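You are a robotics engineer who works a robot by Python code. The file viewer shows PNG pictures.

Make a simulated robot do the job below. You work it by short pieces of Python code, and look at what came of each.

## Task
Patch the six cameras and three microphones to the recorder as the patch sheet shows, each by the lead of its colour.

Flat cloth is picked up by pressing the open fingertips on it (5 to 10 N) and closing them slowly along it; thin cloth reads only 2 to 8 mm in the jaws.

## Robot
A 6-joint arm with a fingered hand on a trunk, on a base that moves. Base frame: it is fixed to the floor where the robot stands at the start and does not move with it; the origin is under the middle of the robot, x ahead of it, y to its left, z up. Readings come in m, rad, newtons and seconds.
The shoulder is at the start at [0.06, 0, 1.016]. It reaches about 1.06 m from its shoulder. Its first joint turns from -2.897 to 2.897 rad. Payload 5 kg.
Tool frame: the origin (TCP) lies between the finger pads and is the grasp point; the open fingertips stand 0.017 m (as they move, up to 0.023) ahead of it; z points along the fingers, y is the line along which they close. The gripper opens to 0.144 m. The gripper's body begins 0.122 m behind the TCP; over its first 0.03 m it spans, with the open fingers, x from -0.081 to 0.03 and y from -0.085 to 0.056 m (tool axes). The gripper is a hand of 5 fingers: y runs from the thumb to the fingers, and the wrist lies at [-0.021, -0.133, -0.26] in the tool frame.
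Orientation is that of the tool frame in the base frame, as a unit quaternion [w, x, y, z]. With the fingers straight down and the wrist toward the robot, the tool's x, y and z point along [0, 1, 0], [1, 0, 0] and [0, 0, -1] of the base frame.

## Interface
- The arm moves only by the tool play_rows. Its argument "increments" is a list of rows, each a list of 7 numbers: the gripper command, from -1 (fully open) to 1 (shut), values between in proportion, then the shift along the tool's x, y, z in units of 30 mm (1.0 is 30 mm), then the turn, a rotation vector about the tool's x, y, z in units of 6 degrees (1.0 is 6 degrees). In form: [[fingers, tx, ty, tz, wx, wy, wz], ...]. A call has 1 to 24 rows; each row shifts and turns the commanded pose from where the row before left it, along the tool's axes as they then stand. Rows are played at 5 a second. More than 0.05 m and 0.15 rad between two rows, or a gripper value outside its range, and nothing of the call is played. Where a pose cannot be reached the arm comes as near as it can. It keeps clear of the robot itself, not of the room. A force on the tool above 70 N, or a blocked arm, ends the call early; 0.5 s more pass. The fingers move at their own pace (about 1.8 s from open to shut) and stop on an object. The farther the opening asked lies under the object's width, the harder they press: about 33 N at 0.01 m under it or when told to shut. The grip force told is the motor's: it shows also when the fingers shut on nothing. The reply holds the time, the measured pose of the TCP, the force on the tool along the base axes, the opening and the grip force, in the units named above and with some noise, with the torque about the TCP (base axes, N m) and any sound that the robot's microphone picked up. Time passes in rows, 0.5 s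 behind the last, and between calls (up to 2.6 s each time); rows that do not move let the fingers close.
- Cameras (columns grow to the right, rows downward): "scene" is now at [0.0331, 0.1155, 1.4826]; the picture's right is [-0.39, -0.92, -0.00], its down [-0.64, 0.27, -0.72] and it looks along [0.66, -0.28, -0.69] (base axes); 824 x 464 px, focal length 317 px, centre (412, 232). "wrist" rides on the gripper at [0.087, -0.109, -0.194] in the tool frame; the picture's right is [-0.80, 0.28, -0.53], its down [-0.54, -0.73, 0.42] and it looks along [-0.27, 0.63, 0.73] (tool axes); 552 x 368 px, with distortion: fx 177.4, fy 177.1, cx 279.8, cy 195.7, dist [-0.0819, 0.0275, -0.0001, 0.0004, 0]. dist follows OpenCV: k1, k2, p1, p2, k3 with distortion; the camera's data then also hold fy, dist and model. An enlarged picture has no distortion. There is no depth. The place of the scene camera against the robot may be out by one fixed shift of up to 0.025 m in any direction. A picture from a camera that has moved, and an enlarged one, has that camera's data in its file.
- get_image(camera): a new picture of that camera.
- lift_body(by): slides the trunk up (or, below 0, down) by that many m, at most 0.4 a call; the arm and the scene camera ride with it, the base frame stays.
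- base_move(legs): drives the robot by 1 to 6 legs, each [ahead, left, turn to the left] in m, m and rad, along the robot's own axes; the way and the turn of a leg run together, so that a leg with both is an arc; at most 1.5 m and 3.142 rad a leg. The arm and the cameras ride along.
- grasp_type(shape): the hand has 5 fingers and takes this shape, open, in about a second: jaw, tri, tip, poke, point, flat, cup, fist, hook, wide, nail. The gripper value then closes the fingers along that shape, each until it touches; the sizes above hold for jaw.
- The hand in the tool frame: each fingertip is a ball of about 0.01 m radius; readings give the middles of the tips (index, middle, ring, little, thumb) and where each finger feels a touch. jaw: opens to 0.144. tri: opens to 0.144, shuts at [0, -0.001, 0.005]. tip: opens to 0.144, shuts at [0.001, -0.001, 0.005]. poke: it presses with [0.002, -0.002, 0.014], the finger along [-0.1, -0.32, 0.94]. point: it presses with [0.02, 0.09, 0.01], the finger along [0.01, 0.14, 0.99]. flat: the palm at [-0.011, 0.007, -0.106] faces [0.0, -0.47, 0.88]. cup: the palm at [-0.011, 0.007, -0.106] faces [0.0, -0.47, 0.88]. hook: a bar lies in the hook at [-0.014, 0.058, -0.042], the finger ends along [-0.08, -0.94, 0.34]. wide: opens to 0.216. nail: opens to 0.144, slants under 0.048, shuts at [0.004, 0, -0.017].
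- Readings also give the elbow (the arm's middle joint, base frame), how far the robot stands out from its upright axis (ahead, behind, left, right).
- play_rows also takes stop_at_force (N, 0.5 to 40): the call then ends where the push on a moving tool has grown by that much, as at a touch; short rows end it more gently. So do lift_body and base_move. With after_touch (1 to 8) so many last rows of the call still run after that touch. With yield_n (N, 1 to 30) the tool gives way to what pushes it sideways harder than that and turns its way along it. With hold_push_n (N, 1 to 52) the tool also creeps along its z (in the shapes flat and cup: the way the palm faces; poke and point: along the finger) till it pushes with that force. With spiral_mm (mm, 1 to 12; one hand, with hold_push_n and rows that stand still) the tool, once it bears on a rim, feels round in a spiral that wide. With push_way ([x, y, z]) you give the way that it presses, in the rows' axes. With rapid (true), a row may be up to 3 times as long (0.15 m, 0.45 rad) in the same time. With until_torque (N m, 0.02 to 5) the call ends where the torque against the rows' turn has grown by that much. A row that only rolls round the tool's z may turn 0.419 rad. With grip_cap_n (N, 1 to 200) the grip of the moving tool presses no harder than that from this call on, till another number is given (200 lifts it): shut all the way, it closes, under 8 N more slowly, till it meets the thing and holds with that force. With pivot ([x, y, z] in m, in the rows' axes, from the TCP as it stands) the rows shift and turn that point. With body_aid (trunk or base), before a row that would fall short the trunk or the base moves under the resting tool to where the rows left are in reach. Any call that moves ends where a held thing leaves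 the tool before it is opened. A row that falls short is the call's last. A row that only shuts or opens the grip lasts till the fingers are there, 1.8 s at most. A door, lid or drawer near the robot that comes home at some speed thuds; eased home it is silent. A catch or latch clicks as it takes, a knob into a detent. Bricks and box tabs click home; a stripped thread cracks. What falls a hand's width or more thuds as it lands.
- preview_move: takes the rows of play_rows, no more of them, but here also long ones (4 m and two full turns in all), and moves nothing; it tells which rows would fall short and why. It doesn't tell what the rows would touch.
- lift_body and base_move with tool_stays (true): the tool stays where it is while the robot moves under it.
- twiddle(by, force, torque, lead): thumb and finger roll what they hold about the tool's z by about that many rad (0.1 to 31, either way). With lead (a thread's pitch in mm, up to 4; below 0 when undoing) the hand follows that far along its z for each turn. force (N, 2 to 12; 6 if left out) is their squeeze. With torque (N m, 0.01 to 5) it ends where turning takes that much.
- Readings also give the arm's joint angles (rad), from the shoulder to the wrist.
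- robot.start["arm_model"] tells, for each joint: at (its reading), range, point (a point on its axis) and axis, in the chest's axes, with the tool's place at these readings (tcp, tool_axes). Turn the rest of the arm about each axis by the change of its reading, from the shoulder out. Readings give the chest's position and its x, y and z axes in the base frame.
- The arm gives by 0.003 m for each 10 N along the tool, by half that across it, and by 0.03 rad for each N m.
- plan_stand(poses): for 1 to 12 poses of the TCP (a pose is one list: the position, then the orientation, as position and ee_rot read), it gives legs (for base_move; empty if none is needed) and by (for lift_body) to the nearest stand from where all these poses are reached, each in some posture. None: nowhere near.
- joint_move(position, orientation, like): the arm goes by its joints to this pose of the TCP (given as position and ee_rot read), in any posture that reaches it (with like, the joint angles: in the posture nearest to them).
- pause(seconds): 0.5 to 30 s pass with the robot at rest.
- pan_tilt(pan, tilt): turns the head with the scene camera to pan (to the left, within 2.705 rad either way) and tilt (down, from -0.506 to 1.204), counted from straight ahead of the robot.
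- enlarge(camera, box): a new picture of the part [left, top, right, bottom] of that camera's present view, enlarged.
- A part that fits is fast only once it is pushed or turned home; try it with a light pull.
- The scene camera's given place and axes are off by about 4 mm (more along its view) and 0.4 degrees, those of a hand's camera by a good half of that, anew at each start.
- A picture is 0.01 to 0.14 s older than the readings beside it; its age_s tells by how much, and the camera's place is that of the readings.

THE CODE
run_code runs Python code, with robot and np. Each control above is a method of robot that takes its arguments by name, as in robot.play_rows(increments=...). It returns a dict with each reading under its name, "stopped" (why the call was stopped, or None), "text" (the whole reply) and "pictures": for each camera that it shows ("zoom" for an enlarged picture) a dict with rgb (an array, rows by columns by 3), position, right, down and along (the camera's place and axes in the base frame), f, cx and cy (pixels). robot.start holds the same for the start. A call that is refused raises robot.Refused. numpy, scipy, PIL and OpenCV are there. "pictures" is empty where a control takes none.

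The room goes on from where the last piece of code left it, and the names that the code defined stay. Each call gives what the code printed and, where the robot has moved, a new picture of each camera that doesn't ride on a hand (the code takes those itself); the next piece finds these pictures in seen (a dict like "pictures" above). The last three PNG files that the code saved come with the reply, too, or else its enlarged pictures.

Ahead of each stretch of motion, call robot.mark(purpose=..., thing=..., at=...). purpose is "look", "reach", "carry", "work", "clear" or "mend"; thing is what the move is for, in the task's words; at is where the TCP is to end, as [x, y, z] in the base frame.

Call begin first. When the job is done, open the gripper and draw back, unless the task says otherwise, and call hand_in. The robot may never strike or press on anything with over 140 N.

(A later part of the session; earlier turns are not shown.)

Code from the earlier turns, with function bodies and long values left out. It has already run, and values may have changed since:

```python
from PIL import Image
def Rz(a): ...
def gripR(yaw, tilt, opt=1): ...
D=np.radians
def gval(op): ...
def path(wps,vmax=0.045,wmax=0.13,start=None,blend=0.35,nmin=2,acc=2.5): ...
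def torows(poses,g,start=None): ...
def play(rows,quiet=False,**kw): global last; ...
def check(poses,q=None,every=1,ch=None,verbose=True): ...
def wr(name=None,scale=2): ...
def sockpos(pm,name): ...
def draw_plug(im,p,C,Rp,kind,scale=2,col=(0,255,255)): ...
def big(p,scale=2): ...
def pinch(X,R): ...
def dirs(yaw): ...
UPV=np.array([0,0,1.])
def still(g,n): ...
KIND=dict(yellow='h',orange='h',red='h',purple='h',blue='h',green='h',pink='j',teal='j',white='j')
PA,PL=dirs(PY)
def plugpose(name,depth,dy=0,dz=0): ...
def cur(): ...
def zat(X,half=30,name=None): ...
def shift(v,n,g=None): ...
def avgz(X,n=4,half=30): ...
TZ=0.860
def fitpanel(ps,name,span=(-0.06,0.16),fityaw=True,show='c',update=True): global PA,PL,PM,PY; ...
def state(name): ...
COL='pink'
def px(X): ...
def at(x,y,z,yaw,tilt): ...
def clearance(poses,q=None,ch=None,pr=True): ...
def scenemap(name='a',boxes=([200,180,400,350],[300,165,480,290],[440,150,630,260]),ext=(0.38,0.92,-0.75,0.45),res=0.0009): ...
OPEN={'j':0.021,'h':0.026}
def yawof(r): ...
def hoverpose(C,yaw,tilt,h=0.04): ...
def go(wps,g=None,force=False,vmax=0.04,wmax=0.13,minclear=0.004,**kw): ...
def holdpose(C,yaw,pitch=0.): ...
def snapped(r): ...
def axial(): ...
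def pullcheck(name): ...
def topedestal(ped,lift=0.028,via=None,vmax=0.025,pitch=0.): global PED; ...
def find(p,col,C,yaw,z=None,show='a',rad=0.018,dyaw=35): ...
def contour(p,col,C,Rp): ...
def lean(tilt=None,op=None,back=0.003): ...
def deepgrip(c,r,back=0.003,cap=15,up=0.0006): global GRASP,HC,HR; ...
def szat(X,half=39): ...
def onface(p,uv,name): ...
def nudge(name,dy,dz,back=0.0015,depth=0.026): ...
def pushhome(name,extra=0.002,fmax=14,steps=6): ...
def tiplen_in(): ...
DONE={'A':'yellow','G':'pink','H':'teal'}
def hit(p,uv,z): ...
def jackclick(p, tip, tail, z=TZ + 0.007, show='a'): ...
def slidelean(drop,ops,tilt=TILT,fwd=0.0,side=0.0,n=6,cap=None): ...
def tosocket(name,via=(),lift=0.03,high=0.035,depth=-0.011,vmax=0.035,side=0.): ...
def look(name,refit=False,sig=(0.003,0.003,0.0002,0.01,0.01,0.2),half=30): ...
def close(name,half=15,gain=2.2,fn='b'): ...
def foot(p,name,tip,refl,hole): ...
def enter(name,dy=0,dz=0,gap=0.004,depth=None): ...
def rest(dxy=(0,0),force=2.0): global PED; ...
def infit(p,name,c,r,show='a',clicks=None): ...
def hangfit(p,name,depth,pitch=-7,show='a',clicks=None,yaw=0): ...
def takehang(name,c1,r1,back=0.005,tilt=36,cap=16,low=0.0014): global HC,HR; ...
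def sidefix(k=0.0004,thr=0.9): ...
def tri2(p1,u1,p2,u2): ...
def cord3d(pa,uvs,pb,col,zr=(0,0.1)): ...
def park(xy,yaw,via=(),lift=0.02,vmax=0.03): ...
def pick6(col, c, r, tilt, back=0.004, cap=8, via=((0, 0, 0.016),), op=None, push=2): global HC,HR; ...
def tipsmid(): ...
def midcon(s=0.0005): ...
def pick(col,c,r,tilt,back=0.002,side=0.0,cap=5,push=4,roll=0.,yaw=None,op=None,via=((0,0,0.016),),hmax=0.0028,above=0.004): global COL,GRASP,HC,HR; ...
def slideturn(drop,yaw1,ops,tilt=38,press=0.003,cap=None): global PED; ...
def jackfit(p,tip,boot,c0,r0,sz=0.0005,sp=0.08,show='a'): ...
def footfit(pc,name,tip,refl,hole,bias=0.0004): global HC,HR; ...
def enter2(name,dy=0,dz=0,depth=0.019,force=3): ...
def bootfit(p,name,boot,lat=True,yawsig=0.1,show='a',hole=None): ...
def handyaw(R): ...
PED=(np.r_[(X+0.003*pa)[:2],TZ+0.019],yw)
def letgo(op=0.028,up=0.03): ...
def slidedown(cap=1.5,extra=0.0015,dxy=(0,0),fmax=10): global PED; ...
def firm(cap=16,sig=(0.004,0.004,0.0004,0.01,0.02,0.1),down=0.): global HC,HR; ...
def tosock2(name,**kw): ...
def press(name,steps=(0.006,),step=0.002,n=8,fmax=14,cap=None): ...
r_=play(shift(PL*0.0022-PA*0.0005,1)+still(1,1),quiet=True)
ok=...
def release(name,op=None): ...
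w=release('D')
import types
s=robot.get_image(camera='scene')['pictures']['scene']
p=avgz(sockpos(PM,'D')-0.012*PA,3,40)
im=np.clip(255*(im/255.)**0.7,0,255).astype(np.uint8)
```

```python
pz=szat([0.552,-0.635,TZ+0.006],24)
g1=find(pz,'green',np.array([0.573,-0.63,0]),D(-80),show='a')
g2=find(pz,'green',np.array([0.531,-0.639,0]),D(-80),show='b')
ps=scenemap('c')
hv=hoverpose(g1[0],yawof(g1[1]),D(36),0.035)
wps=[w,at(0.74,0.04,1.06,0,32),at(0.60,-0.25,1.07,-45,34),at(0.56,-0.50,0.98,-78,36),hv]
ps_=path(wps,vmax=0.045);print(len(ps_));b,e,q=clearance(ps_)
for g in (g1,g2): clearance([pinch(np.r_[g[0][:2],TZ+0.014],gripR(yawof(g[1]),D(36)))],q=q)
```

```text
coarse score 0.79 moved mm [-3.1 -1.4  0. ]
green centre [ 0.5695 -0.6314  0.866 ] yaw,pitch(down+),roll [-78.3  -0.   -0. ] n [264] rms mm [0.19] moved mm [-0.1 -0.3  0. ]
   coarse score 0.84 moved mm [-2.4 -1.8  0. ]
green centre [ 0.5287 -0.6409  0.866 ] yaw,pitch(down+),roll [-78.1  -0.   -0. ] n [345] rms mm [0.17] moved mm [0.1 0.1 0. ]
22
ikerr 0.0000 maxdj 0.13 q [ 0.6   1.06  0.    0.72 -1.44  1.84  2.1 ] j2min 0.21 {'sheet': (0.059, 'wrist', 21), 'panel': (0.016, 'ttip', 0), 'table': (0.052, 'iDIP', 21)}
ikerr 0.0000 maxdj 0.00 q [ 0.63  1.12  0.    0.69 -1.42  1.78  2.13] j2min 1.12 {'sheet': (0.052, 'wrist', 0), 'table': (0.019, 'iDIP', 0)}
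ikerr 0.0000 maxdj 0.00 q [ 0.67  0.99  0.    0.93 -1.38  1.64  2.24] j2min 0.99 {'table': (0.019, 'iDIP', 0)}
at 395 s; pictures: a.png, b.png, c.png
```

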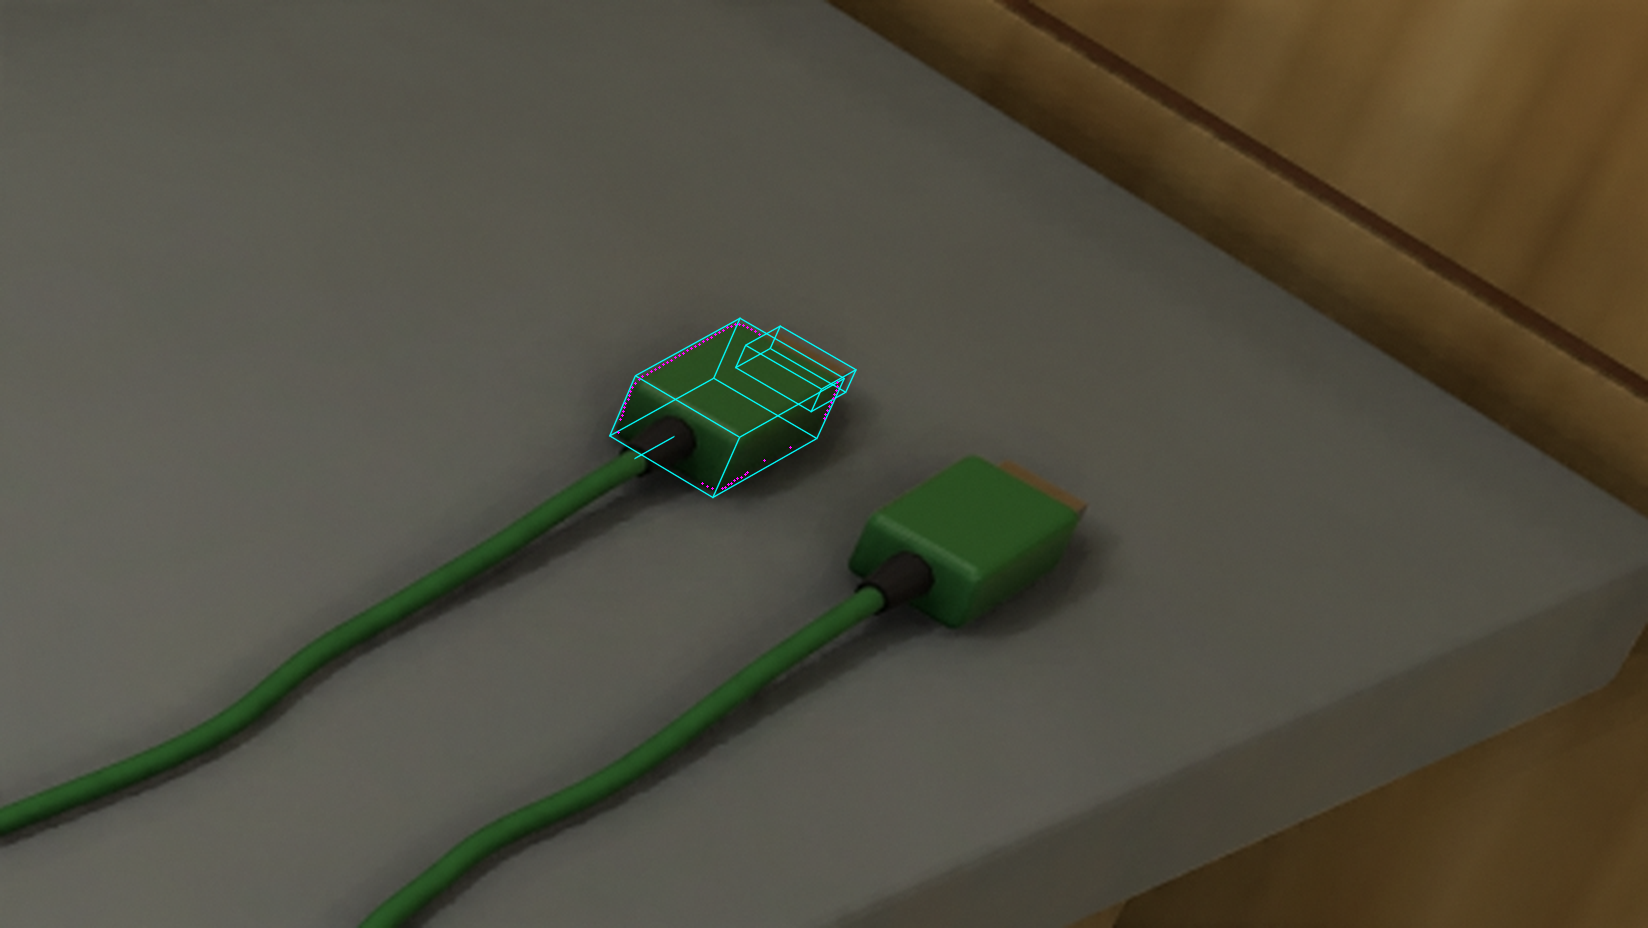

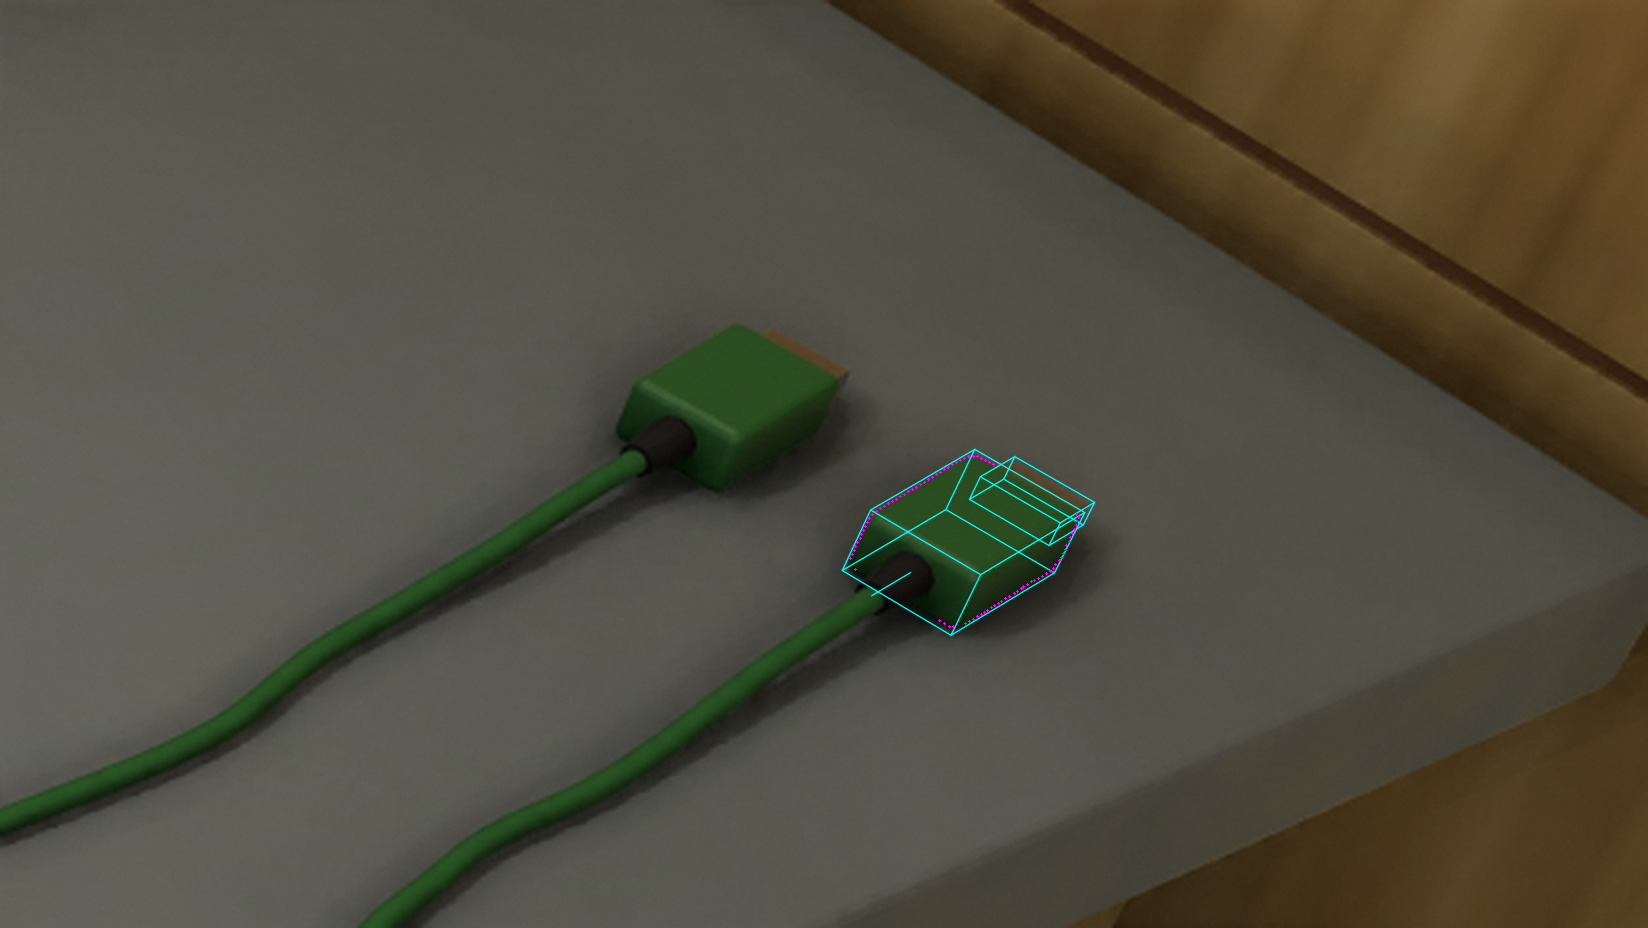

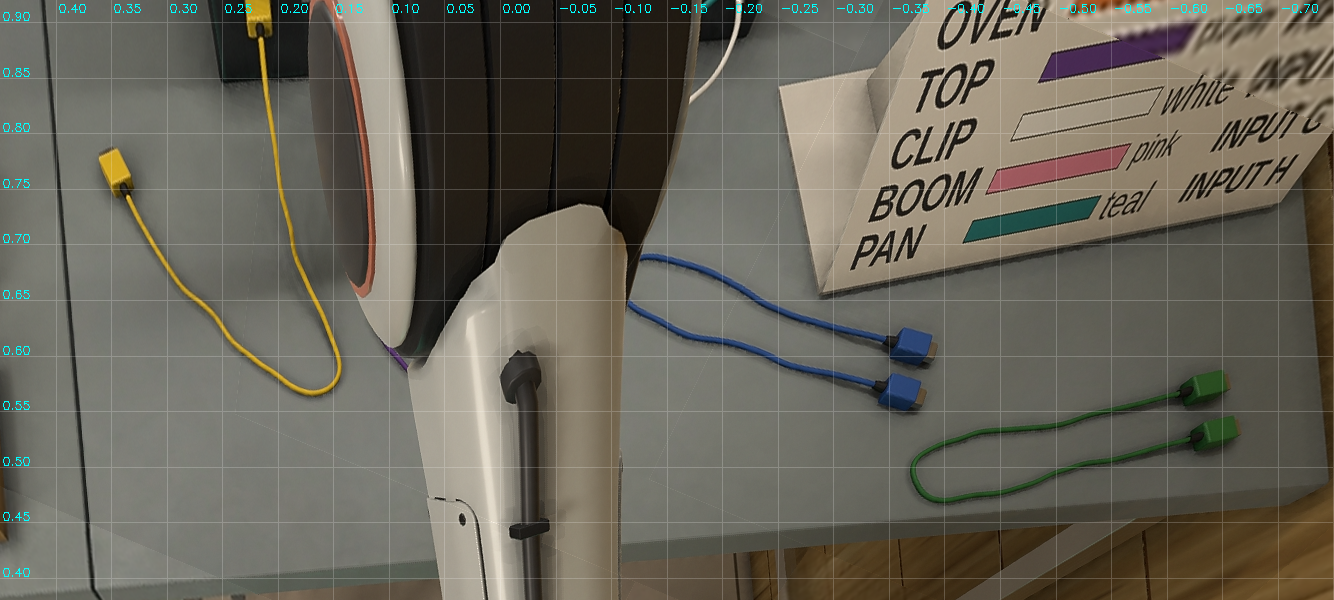

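```python
robot.mark(purpose='reach',thing='green plug on the table',at=list(map(float,hv[0])))
r=go(wps,g=gval(0.026),vmax=0.045)
p=zat((g1[0]+g2[0])/2,45)
g1=find(p,'green',g1[0],yawof(g1[1]),show='a',rad=0.01,dyaw=12);g2=find(p,'green',g2[0],yawof(g2[1]),show='b',rad=0.01,dyaw=12)
ps=scenemap('c')
```

```text
ikerr 0.0000 maxdj 0.13 q [ 0.6   1.06  0.    0.72 -1.44  1.84  2.1 ] j2min 0.21 {'sheet': (0.059, 'wrist', 21), 'panel': (0.016, 'ttip', 0), 'table': (0.052, 'iDIP', 21)}
t 400.9 | position [0.5731, -0.6085, 0.912] | ee_rot [0.194, 0.74, -0.598, 0.239] | ft_force [0.0, 0.6, 0.2] | ft_torque [-0.03, 0.03, -0.01] | opening 0.0268 | finger_force 0.1 | joint angles [0.599, 1.047, 0.0, 0.733, -1.44, 1.827, 2.098]
   > joints allow a turn about the tool's z of: [0.175, -2.094]
   tips [0.001, 0.0231, 0.0056] [-0.0006, -0.0234, 0.0045] stopped: None
   coarse score 0.68 moved mm [-1.1 -0.4  0. ]
green centre [ 0.5687 -0.632   0.866 ] yaw,pitch(down+),roll [-77.2   0.   -0. ] n [195] rms mm [0.22] moved mm [0.3 0.2 0. ]
   coarse score 0.25 moved mm [-0.9 -0.1  0. ]
green centre [ 0.5277 -0.6413  0.866 ] yaw,pitch(down+),roll [-76.9   0.    0. ] n [72] rms mm [0.06] moved mm [ 0.3 -0.1  0. ]
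at 401 s; pictures: scene, a.png, b.png, c.png
```

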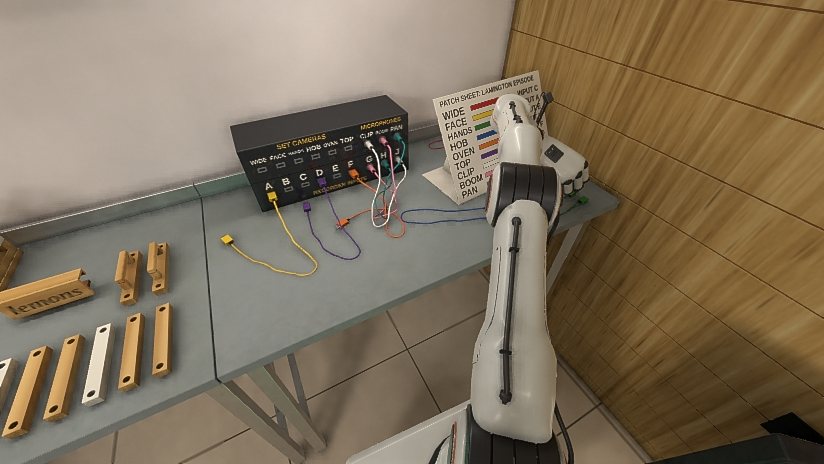

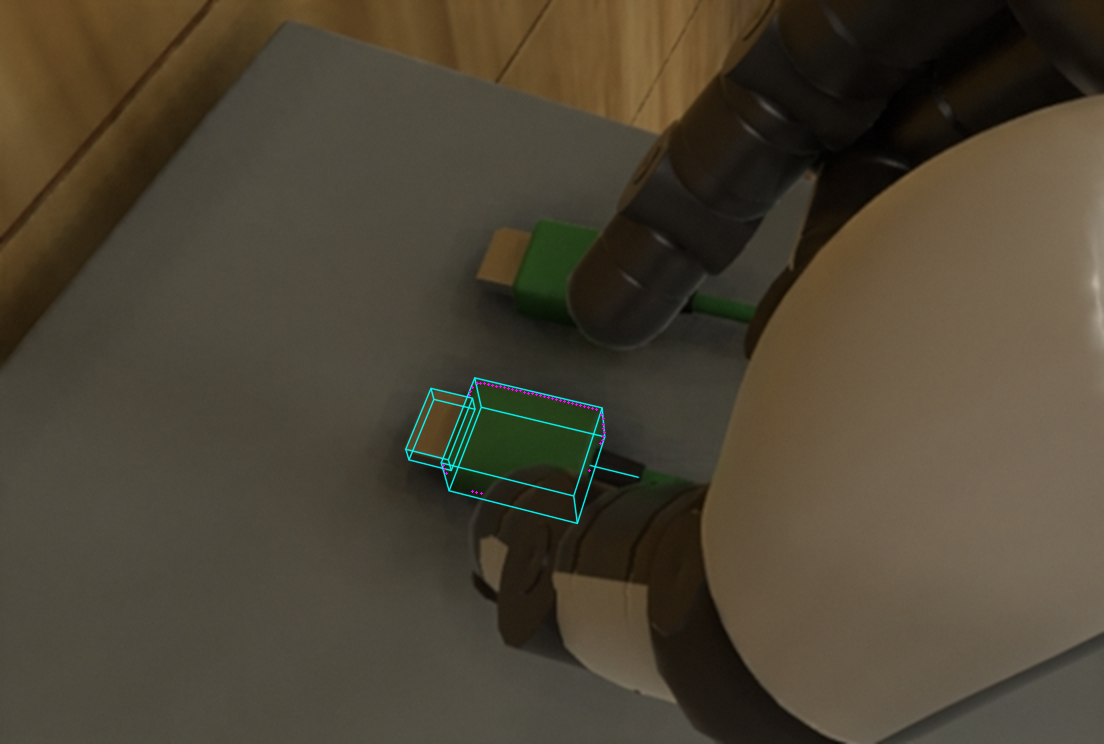

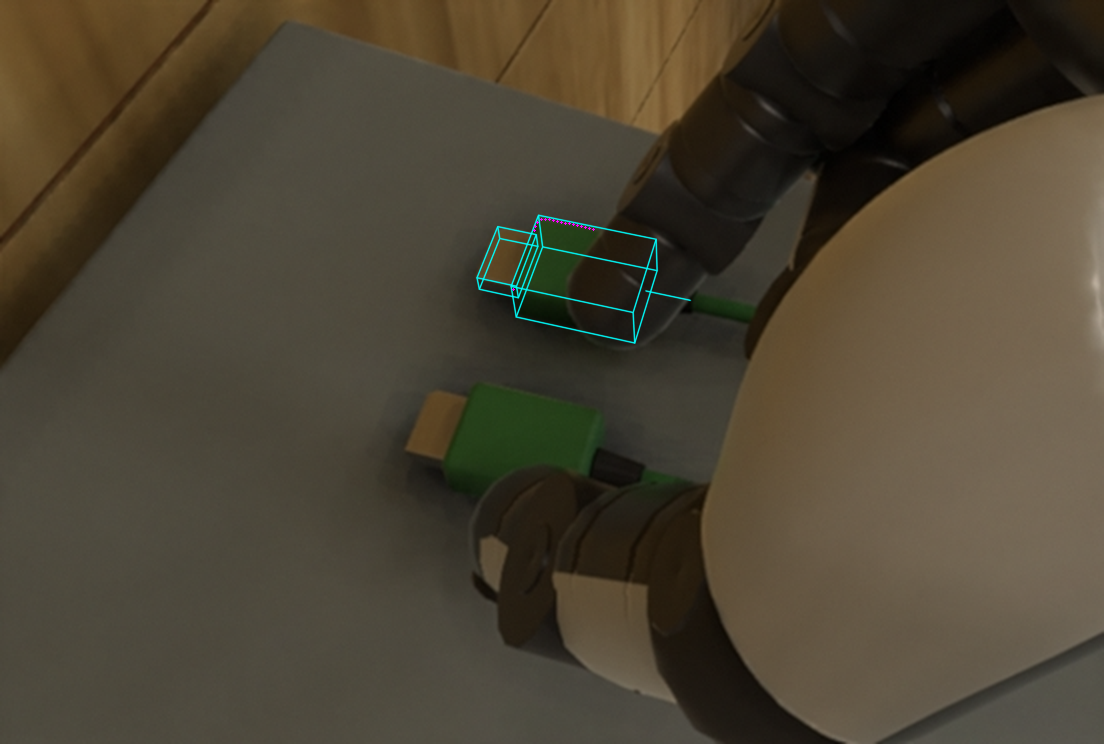

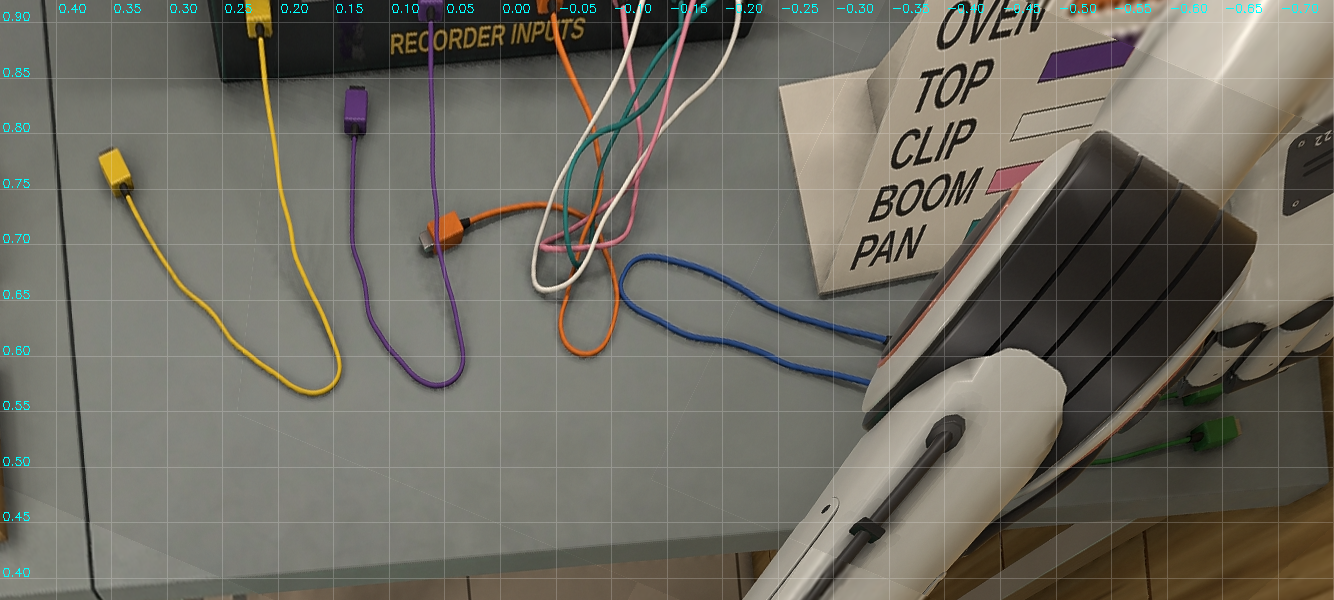

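```python
g1=(np.array([0.5689,-0.6318,0.866]),Rz(D(-77.6)));g2=(np.array([0.5279,-0.6412,0.866]),Rz(D(-77.5)))
pick('green',g1[0],g1[1],D(36),back=0.004,cap=6,op=0.024)
p=zat((g1[0]+g2[0])/2,45);im=big(p);draw_plug(im,p,*g2,'h',col=(255,255,0));Image.fromarray(im).save('b.png')
```

```text
ikerr 0.0000 maxdj 0.02 q [ 0.62  1.07  0.    0.77 -1.41  1.74  2.16] j2min 1.05 {'sheet': (0.056, 'wrist', 3), 'table': (0.023, 'iDIP', 3)}
   tips [[0.5479, -0.6353, 0.8727], [0.591, -0.6228, 0.8739]] touch [(4, [0.5927, -0.6248, 0.8582])]
   pinch height 0.0127 xy error [ 1.3 -1.7]
   tips [[0.5532, -0.6341, 0.8725], [0.5878, -0.6248, 0.8739]] touch [(0, [0.5609, -0.6321, 0.871]), (4, [0.5822, -0.6263, 0.8674])]
   grip 6.0 [0.0018, 0.0157, 0.0059] [0.0011, -0.0201, 0.0037]
  (camera and reading differ by mm [0.5 3.2 2. ] )
green centre [ 0.5716 -0.6321  0.8659] yaw,pitch(down+),roll [-76.4  -0.6  -0.1] n [209] rms mm [0.32] moved mm [ 0.8  2.6 -0.1]
   tips mid in plug [-4.2  0.2  8.3]
  (camera and reading differ by mm [0.5 3.2 2. ] )
at 405 s; pictures: scene, a.png, b.png
```

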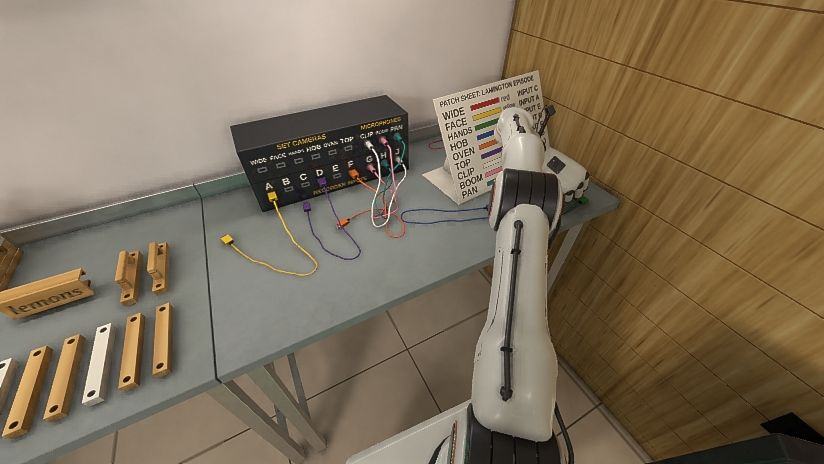

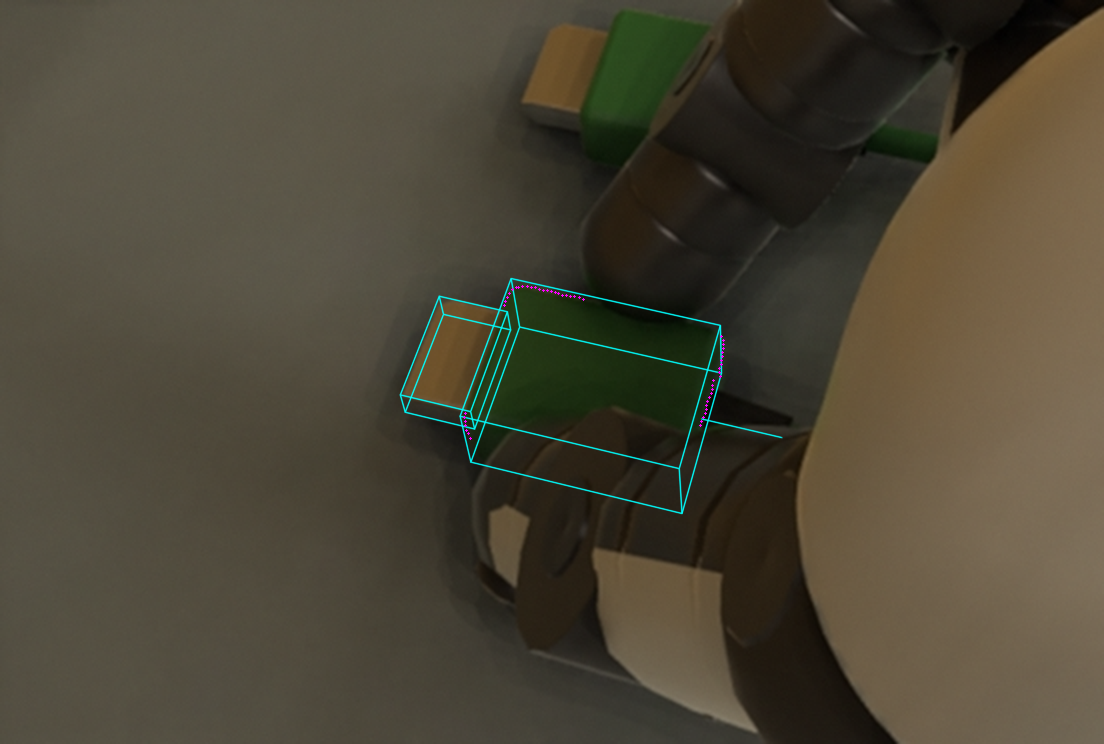

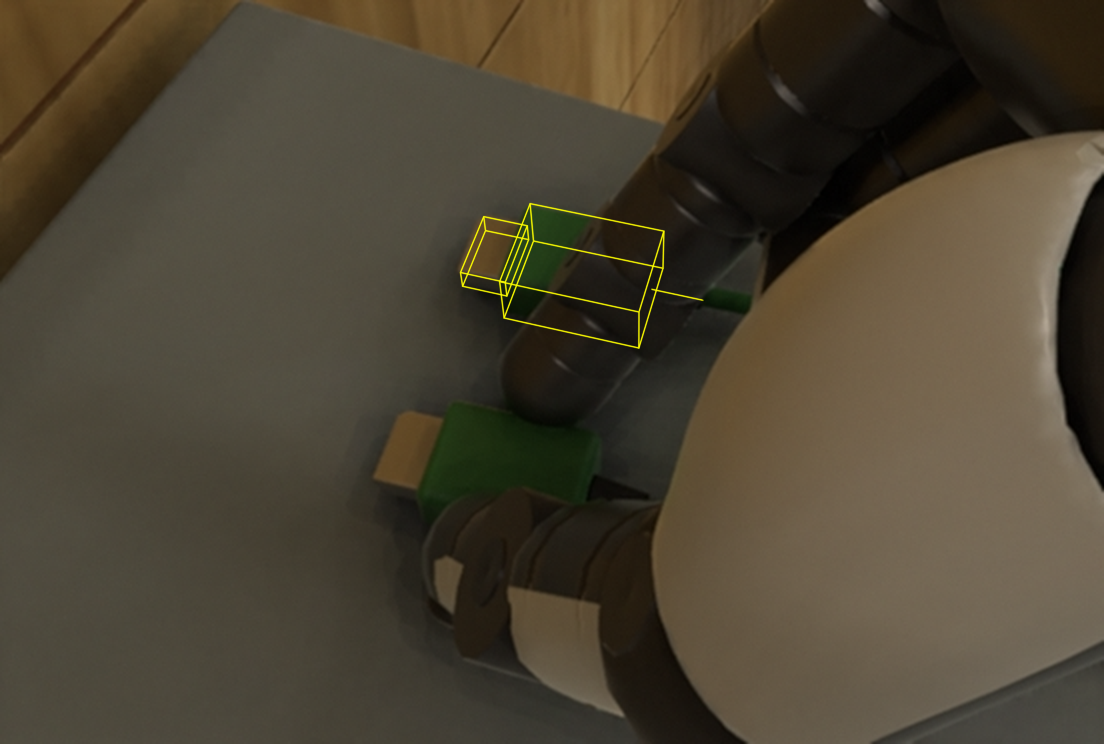

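```python
p=topedestal(g2,lift=0.026)
```

```text
ikerr 0.0000 maxdj 0.08 q [ 0.67  0.96  0.    0.93 -1.38  1.68  2.21] j2min 0.95 {'sheet': (0.056, 'wrist', 0), 'table': (0.027, 'iDIP', 0)}
t 406.5 | position [0.5243, -0.6339, 0.8923] | ee_rot [0.192, 0.734, -0.607, 0.237] | ft_force [0.9, 0.5, 0.3] | ft_torque [-0.04, 0.02, 0.0] | opening 0.0129 | finger_force 3.0 | joint angles [0.667, 0.962, 0.0, 0.927, -1.384, 1.682, 2.213]
   > touch: [[-0.0001, 0.0092, 0.0062], -, -, -, [-0.0019, -0.0117, 0.0071]]
   > joints allow a turn about the tool's z of: [0.524, -1.92]
   tips [0.0018, 0.0157, 0.0059] [-0.0001, -0.0196, 0.0054] stopped: None
   tips [[0.5098, -0.6417, 0.8885], [0.5441, -0.6332, 0.888]] touch [(0, [0.516, -0.6391, 0.8871]), (4, [0.5363, -0.6342, 0.8855])]
   over pedestal by mm [ 0.8 -0.5  3.1]
at 406 s; pictures: scene, a.png
```

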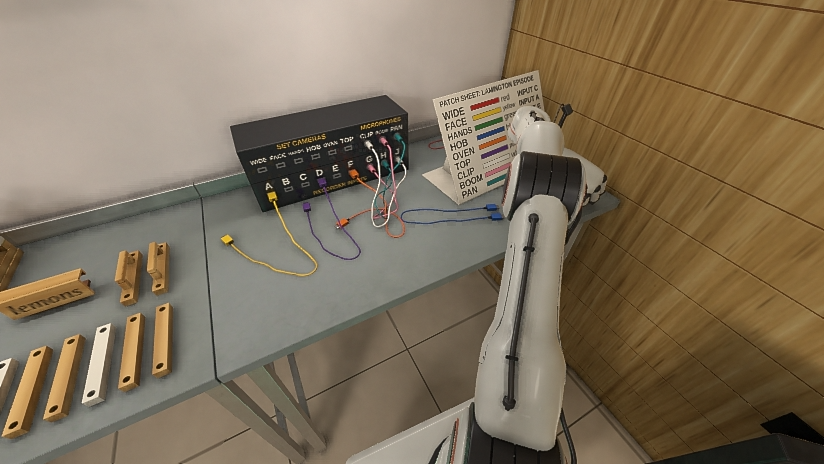

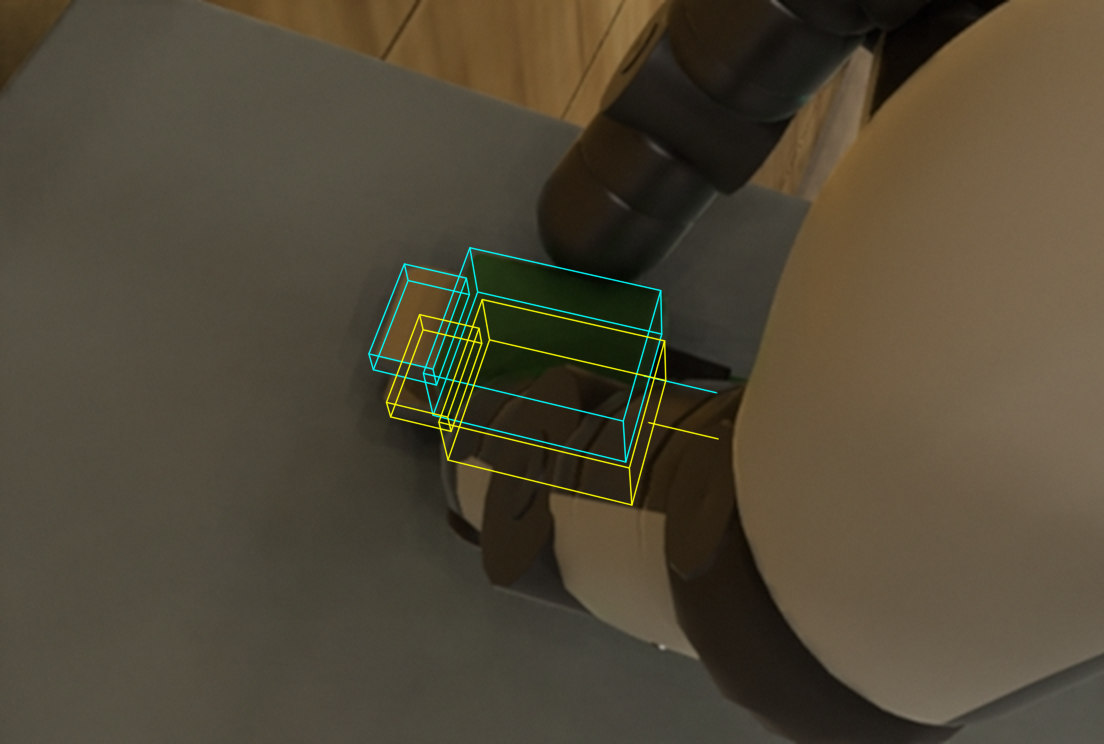

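```python
h=slidedown(cap=1.5,extra=0.0028)
p=zat(PED[0]+0.006*dirs(PED[1])[0],30);im=big(p);im=np.clip(255*(im/255.)**0.6,0,255).astype(np.uint8);Image.fromarray(im).save('a.png')
```

```text
tips [[0.5107, -0.6413, 0.8762], [0.5442, -0.6329, 0.8775]] touch [(0, [0.5157, -0.6387, 0.8762]), (4, [0.5361, -0.6354, 0.8769])]
   stopped False F [0.1, 0.1, -0.1] grip 2.2 tips above axis mm -1.2
at 408 s; pictures: scene, a.png
```

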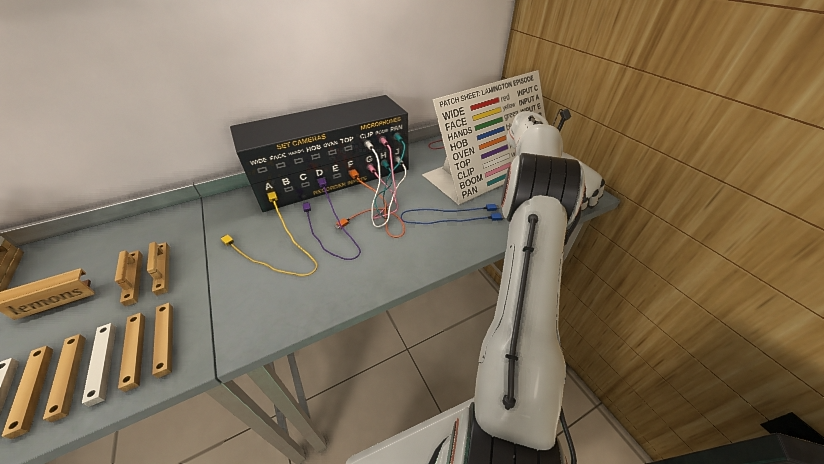

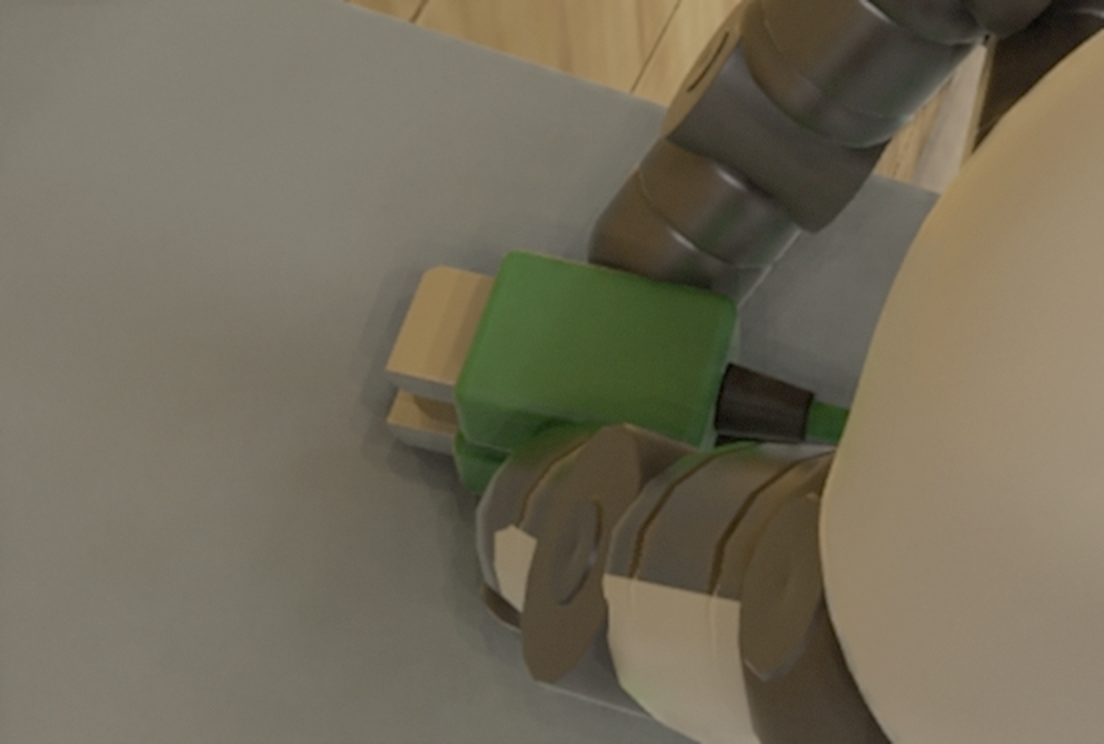

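```python
p,c,r=firm(cap=18)
def hp(x,y,z,yaw,pitch=0): return holdpose(np.array([x,y,z]),D(yaw),D(pitch))
P,R=cur();sp,sr=plugpose('E',-0.011)
via=[hp(0.53,-0.56,0.97,-70),hp(0.52,-0.30,1.10,-45),hp(0.49,0.0,1.19,-20),hp(0.48,0.24,1.22,-12),hp(0.62,0.14,1.10,-8),hp(0.75,0.04,1.01,0)]
wps=[(P+0.03*UPV,R)]+via+[(sp+0.035*UPV-PA*0.018,sr),(sp,sr)]
ps_=path(wps,vmax=0.04);print(len(ps_));clearance(ps_);check(ps_,every=4)
rows=torows(wps,1);print(robot.preview_move(increments=rows)['text'])
```

```text
grip 7.9 F [-0.4, -0.3, 0.3]
green centre [ 0.5261 -0.6411  0.8781] yaw,pitch(down+),roll [-77.9  -1.3  -0. ] n [412] rms mm [0.24] moved mm [ 0.1 -2.   0.1]
   tips mid in plug [-4.8  0.8 -0.4] in-hand tilt 34.0
40
ikerr 0.0000 maxdj 0.16 q [-0.23  0.59  0.    1.48 -1.29  1.05  2.26] j2min -0.25 {'panel': (0.028, 'itip', 39), 'table': (0.038, 'iDIP', 0)}
0 [ 0.524 -0.633  0.897] [ 0.67  0.95  0.    0.94 -1.38  1.68  2.21] e0.0000 dj0.03 elb [ 0.31 -0.19  1.19] wr [ 0.62 -0.44  1.1 ]
4 [ 0.525 -0.523  0.988] [ 0.55  0.55  0.    1.38 -1.35  1.6   2.21] e0.0000 dj0.12 elb [ 0.25 -0.11  1.3 ] wr [ 0.59 -0.32  1.19]
8 [ 0.518 -0.383  1.058] [ 0.36  0.17  0.    1.73 -1.34  1.58  2.18] e0.0000 dj0.08 elb [ 0.16 -0.03  1.36] wr [ 0.53 -0.17  1.26]
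12 [ 0.508 -0.24   1.119] [ 0.08 -0.1   0.    1.89 -1.38  1.72  2.06] e0.0000 dj0.08 elb [0.07 0.   1.37] wr [ 0.47 -0.03  1.32]
16 [ 0.492 -0.091  1.165] [-0.29 -0.24  0.    1.91 -1.48  1.98  1.94] e0.0000 dj0.10 elb [ 0.02 -0.01  1.37] wr [0.41 0.1  1.37]
20 [0.48  0.061 1.2  ] [-0.66 -0.17  0.    1.76 -1.65  2.3   1.83] e0.0000 dj0.09 elb [ 0.05 -0.01  1.37] wr [0.37 0.24 1.4 ]
24 [0.478 0.204 1.214] [-0.91  0.07  0.    1.47 -1.84  2.59  1.7 ] e0.0000 dj0.06 elb [0.1  0.05 1.37] wr [0.35 0.37 1.42]
28 [0.559 0.178 1.148] [-0.75  0.12  0.    1.57 -1.53  2.12  1.98] e0.0000 dj0.15 elb [0.12 0.06 1.36] wr [0.42 0.34 1.35]
32 [0.666 0.099 1.066] [-0.5   0.21  0.    1.66 -1.35  1.6   2.14] e0.0000 dj0.12 elb [0.16 0.05 1.35] wr [0.52 0.25 1.27]
36 [0.776 0.027 0.983] [-0.28  0.42  0.    1.59 -1.28  1.18  2.19] e0.0000 dj0.09 elb [0.24 0.05 1.32] wr [0.61 0.16 1.19]
39 [0.828 0.016 0.919] [-0.23  0.59  0.    1.48 -1.29  1.05  2.26] e0.0000 dj0.04 elb [0.29 0.05 1.29] wr [0.66 0.14 1.12]
every row is in reach
fingertips at the last pose, as now bent (base frame): [[0.832, 0.001, 0.911], [0.773, 0.016, 0.974], [0.747, 0.018, 0.971], [0.729, 0.018, 0.967], [0.829, 0.034, 0.912]]
at 409 s; pictures: scene, b.png
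```

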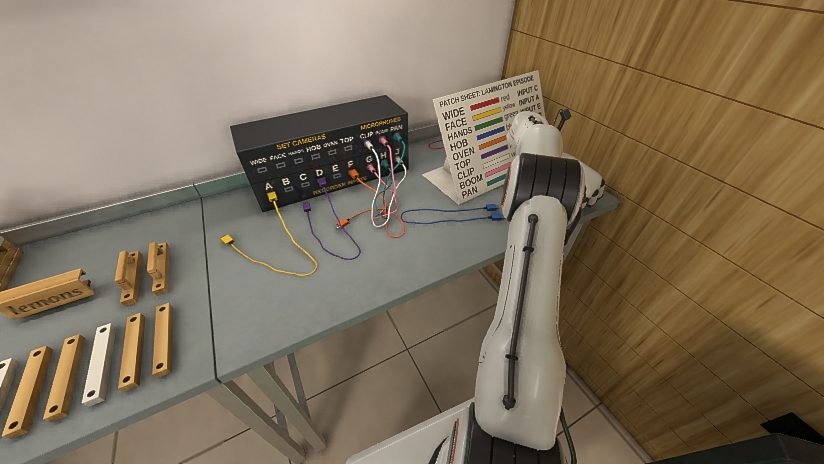

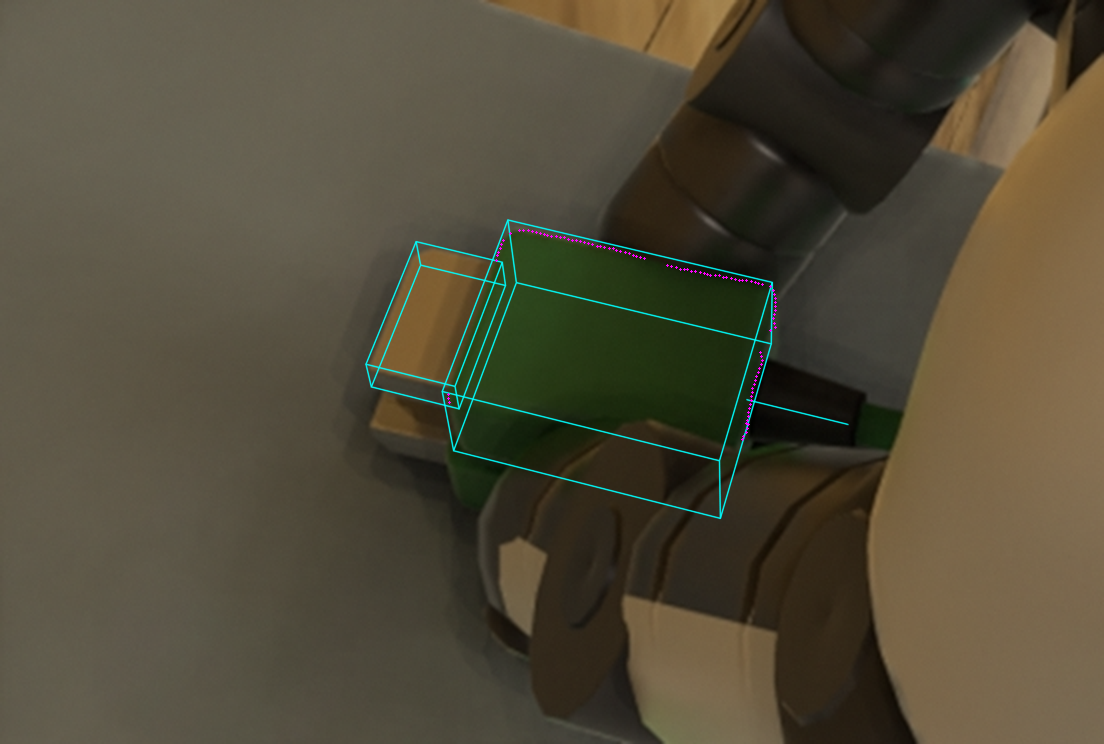

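```python
via=[hp(0.54,-0.56,0.96,-70),hp(0.55,-0.30,1.04,-45),hp(0.545,0.0,1.10,-22),hp(0.52,0.28,1.16,-14)]
wps=[(P+0.03*UPV,R)]+via
ps_=path(wps,vmax=0.04);print(len(ps_));b,e,q=clearance(ps_);check(ps_,every=4)
robot.mark(purpose='carry',thing='green plug to E, its lead trailed along the free front strip',at=list(map(float,sp)))
r=go(wps,g=1,vmax=0.042,grip_cap_n=34)
ps=scenemap('c');wr('a')
```

```text
27
ikerr 0.0000 maxdj 0.13 q [-0.95  0.31  0.    1.29 -1.79  2.57  1.8 ] j2min -0.08 {'table': (0.038, 'iDIP', 0)}
0 [ 0.524 -0.633  0.896] [ 0.67  0.95  0.    0.94 -1.38  1.68  2.21] e0.0000 dj0.03 elb [ 0.31 -0.19  1.19] wr [ 0.62 -0.44  1.1 ]
4 [ 0.538 -0.518  0.974] [ 0.53  0.58  0.    1.37 -1.35  1.59  2.24] e0.0000 dj0.13 elb [ 0.26 -0.11  1.29] wr [ 0.6  -0.32  1.18]
8 [ 0.542 -0.369  1.02 ] [ 0.32  0.24  0.    1.74 -1.34  1.53  2.27] e0.0000 dj0.08 elb [ 0.18 -0.04  1.35] wr [ 0.55 -0.16  1.22]
12 [ 0.542 -0.219  1.058] [ 0.03  0.01  0.    1.92 -1.35  1.62  2.23] e0.0000 dj0.08 elb [ 0.11 -0.    1.37] wr [ 0.5  -0.01  1.26]
16 [ 0.538 -0.067  1.089] [-0.31 -0.08  0.    1.94 -1.4   1.82  2.17] e0.0000 dj0.09 elb [0.07 0.   1.37] wr [0.46 0.13 1.29]
20 [0.53  0.085 1.121] [-0.64 -0.    0.    1.78 -1.49  2.09  2.1 ] e0.0000 dj0.08 elb [0.09 0.02 1.37] wr [0.42 0.27 1.32]
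24 [0.516 0.236 1.153] [-0.89  0.22  0.    1.43 -1.69  2.44  1.91] e0.0000 dj0.10 elb [0.14 0.09 1.35] wr [0.4  0.41 1.36]
26 [0.512 0.281 1.163] [-0.95  0.31  0.    1.29 -1.79  2.57  1.8 ] e0.0000 dj0.05 elb [0.15 0.12 1.34] wr [0.39 0.45 1.37]
ikerr 0.0000 maxdj 0.14 q [-0.95  0.31  0.    1.29 -1.79  2.57  1.8 ] j2min -0.08 {'table': (0.039, 'iDIP', 0)}
t 416.5 | position [0.5134, 0.2814, 1.1593] | ee_rot [0.04, 0.948, -0.126, 0.29] | ft_force [-0.6, 0.3, 0.0] | ft_torque [-0.02, 0.01, -0.01] | opening 0.0097 | finger_force 21.5 | joint angles [-0.941, 0.316, 0.0, 1.293, -1.787, 2.566, 1.808]
   > touch: [[0.0012, 0.0099, 0.0055], -, -, -, [0.0009, -0.0101, 0.004]]
   > joints allow a turn about the tool's z of: [1.222, -2.443]
   tips [0.0008, 0.0144, 0.0057] [0.0006, -0.0162, 0.0051] stopped: None
at 421 s; pictures: scene, c.png, a.png
```

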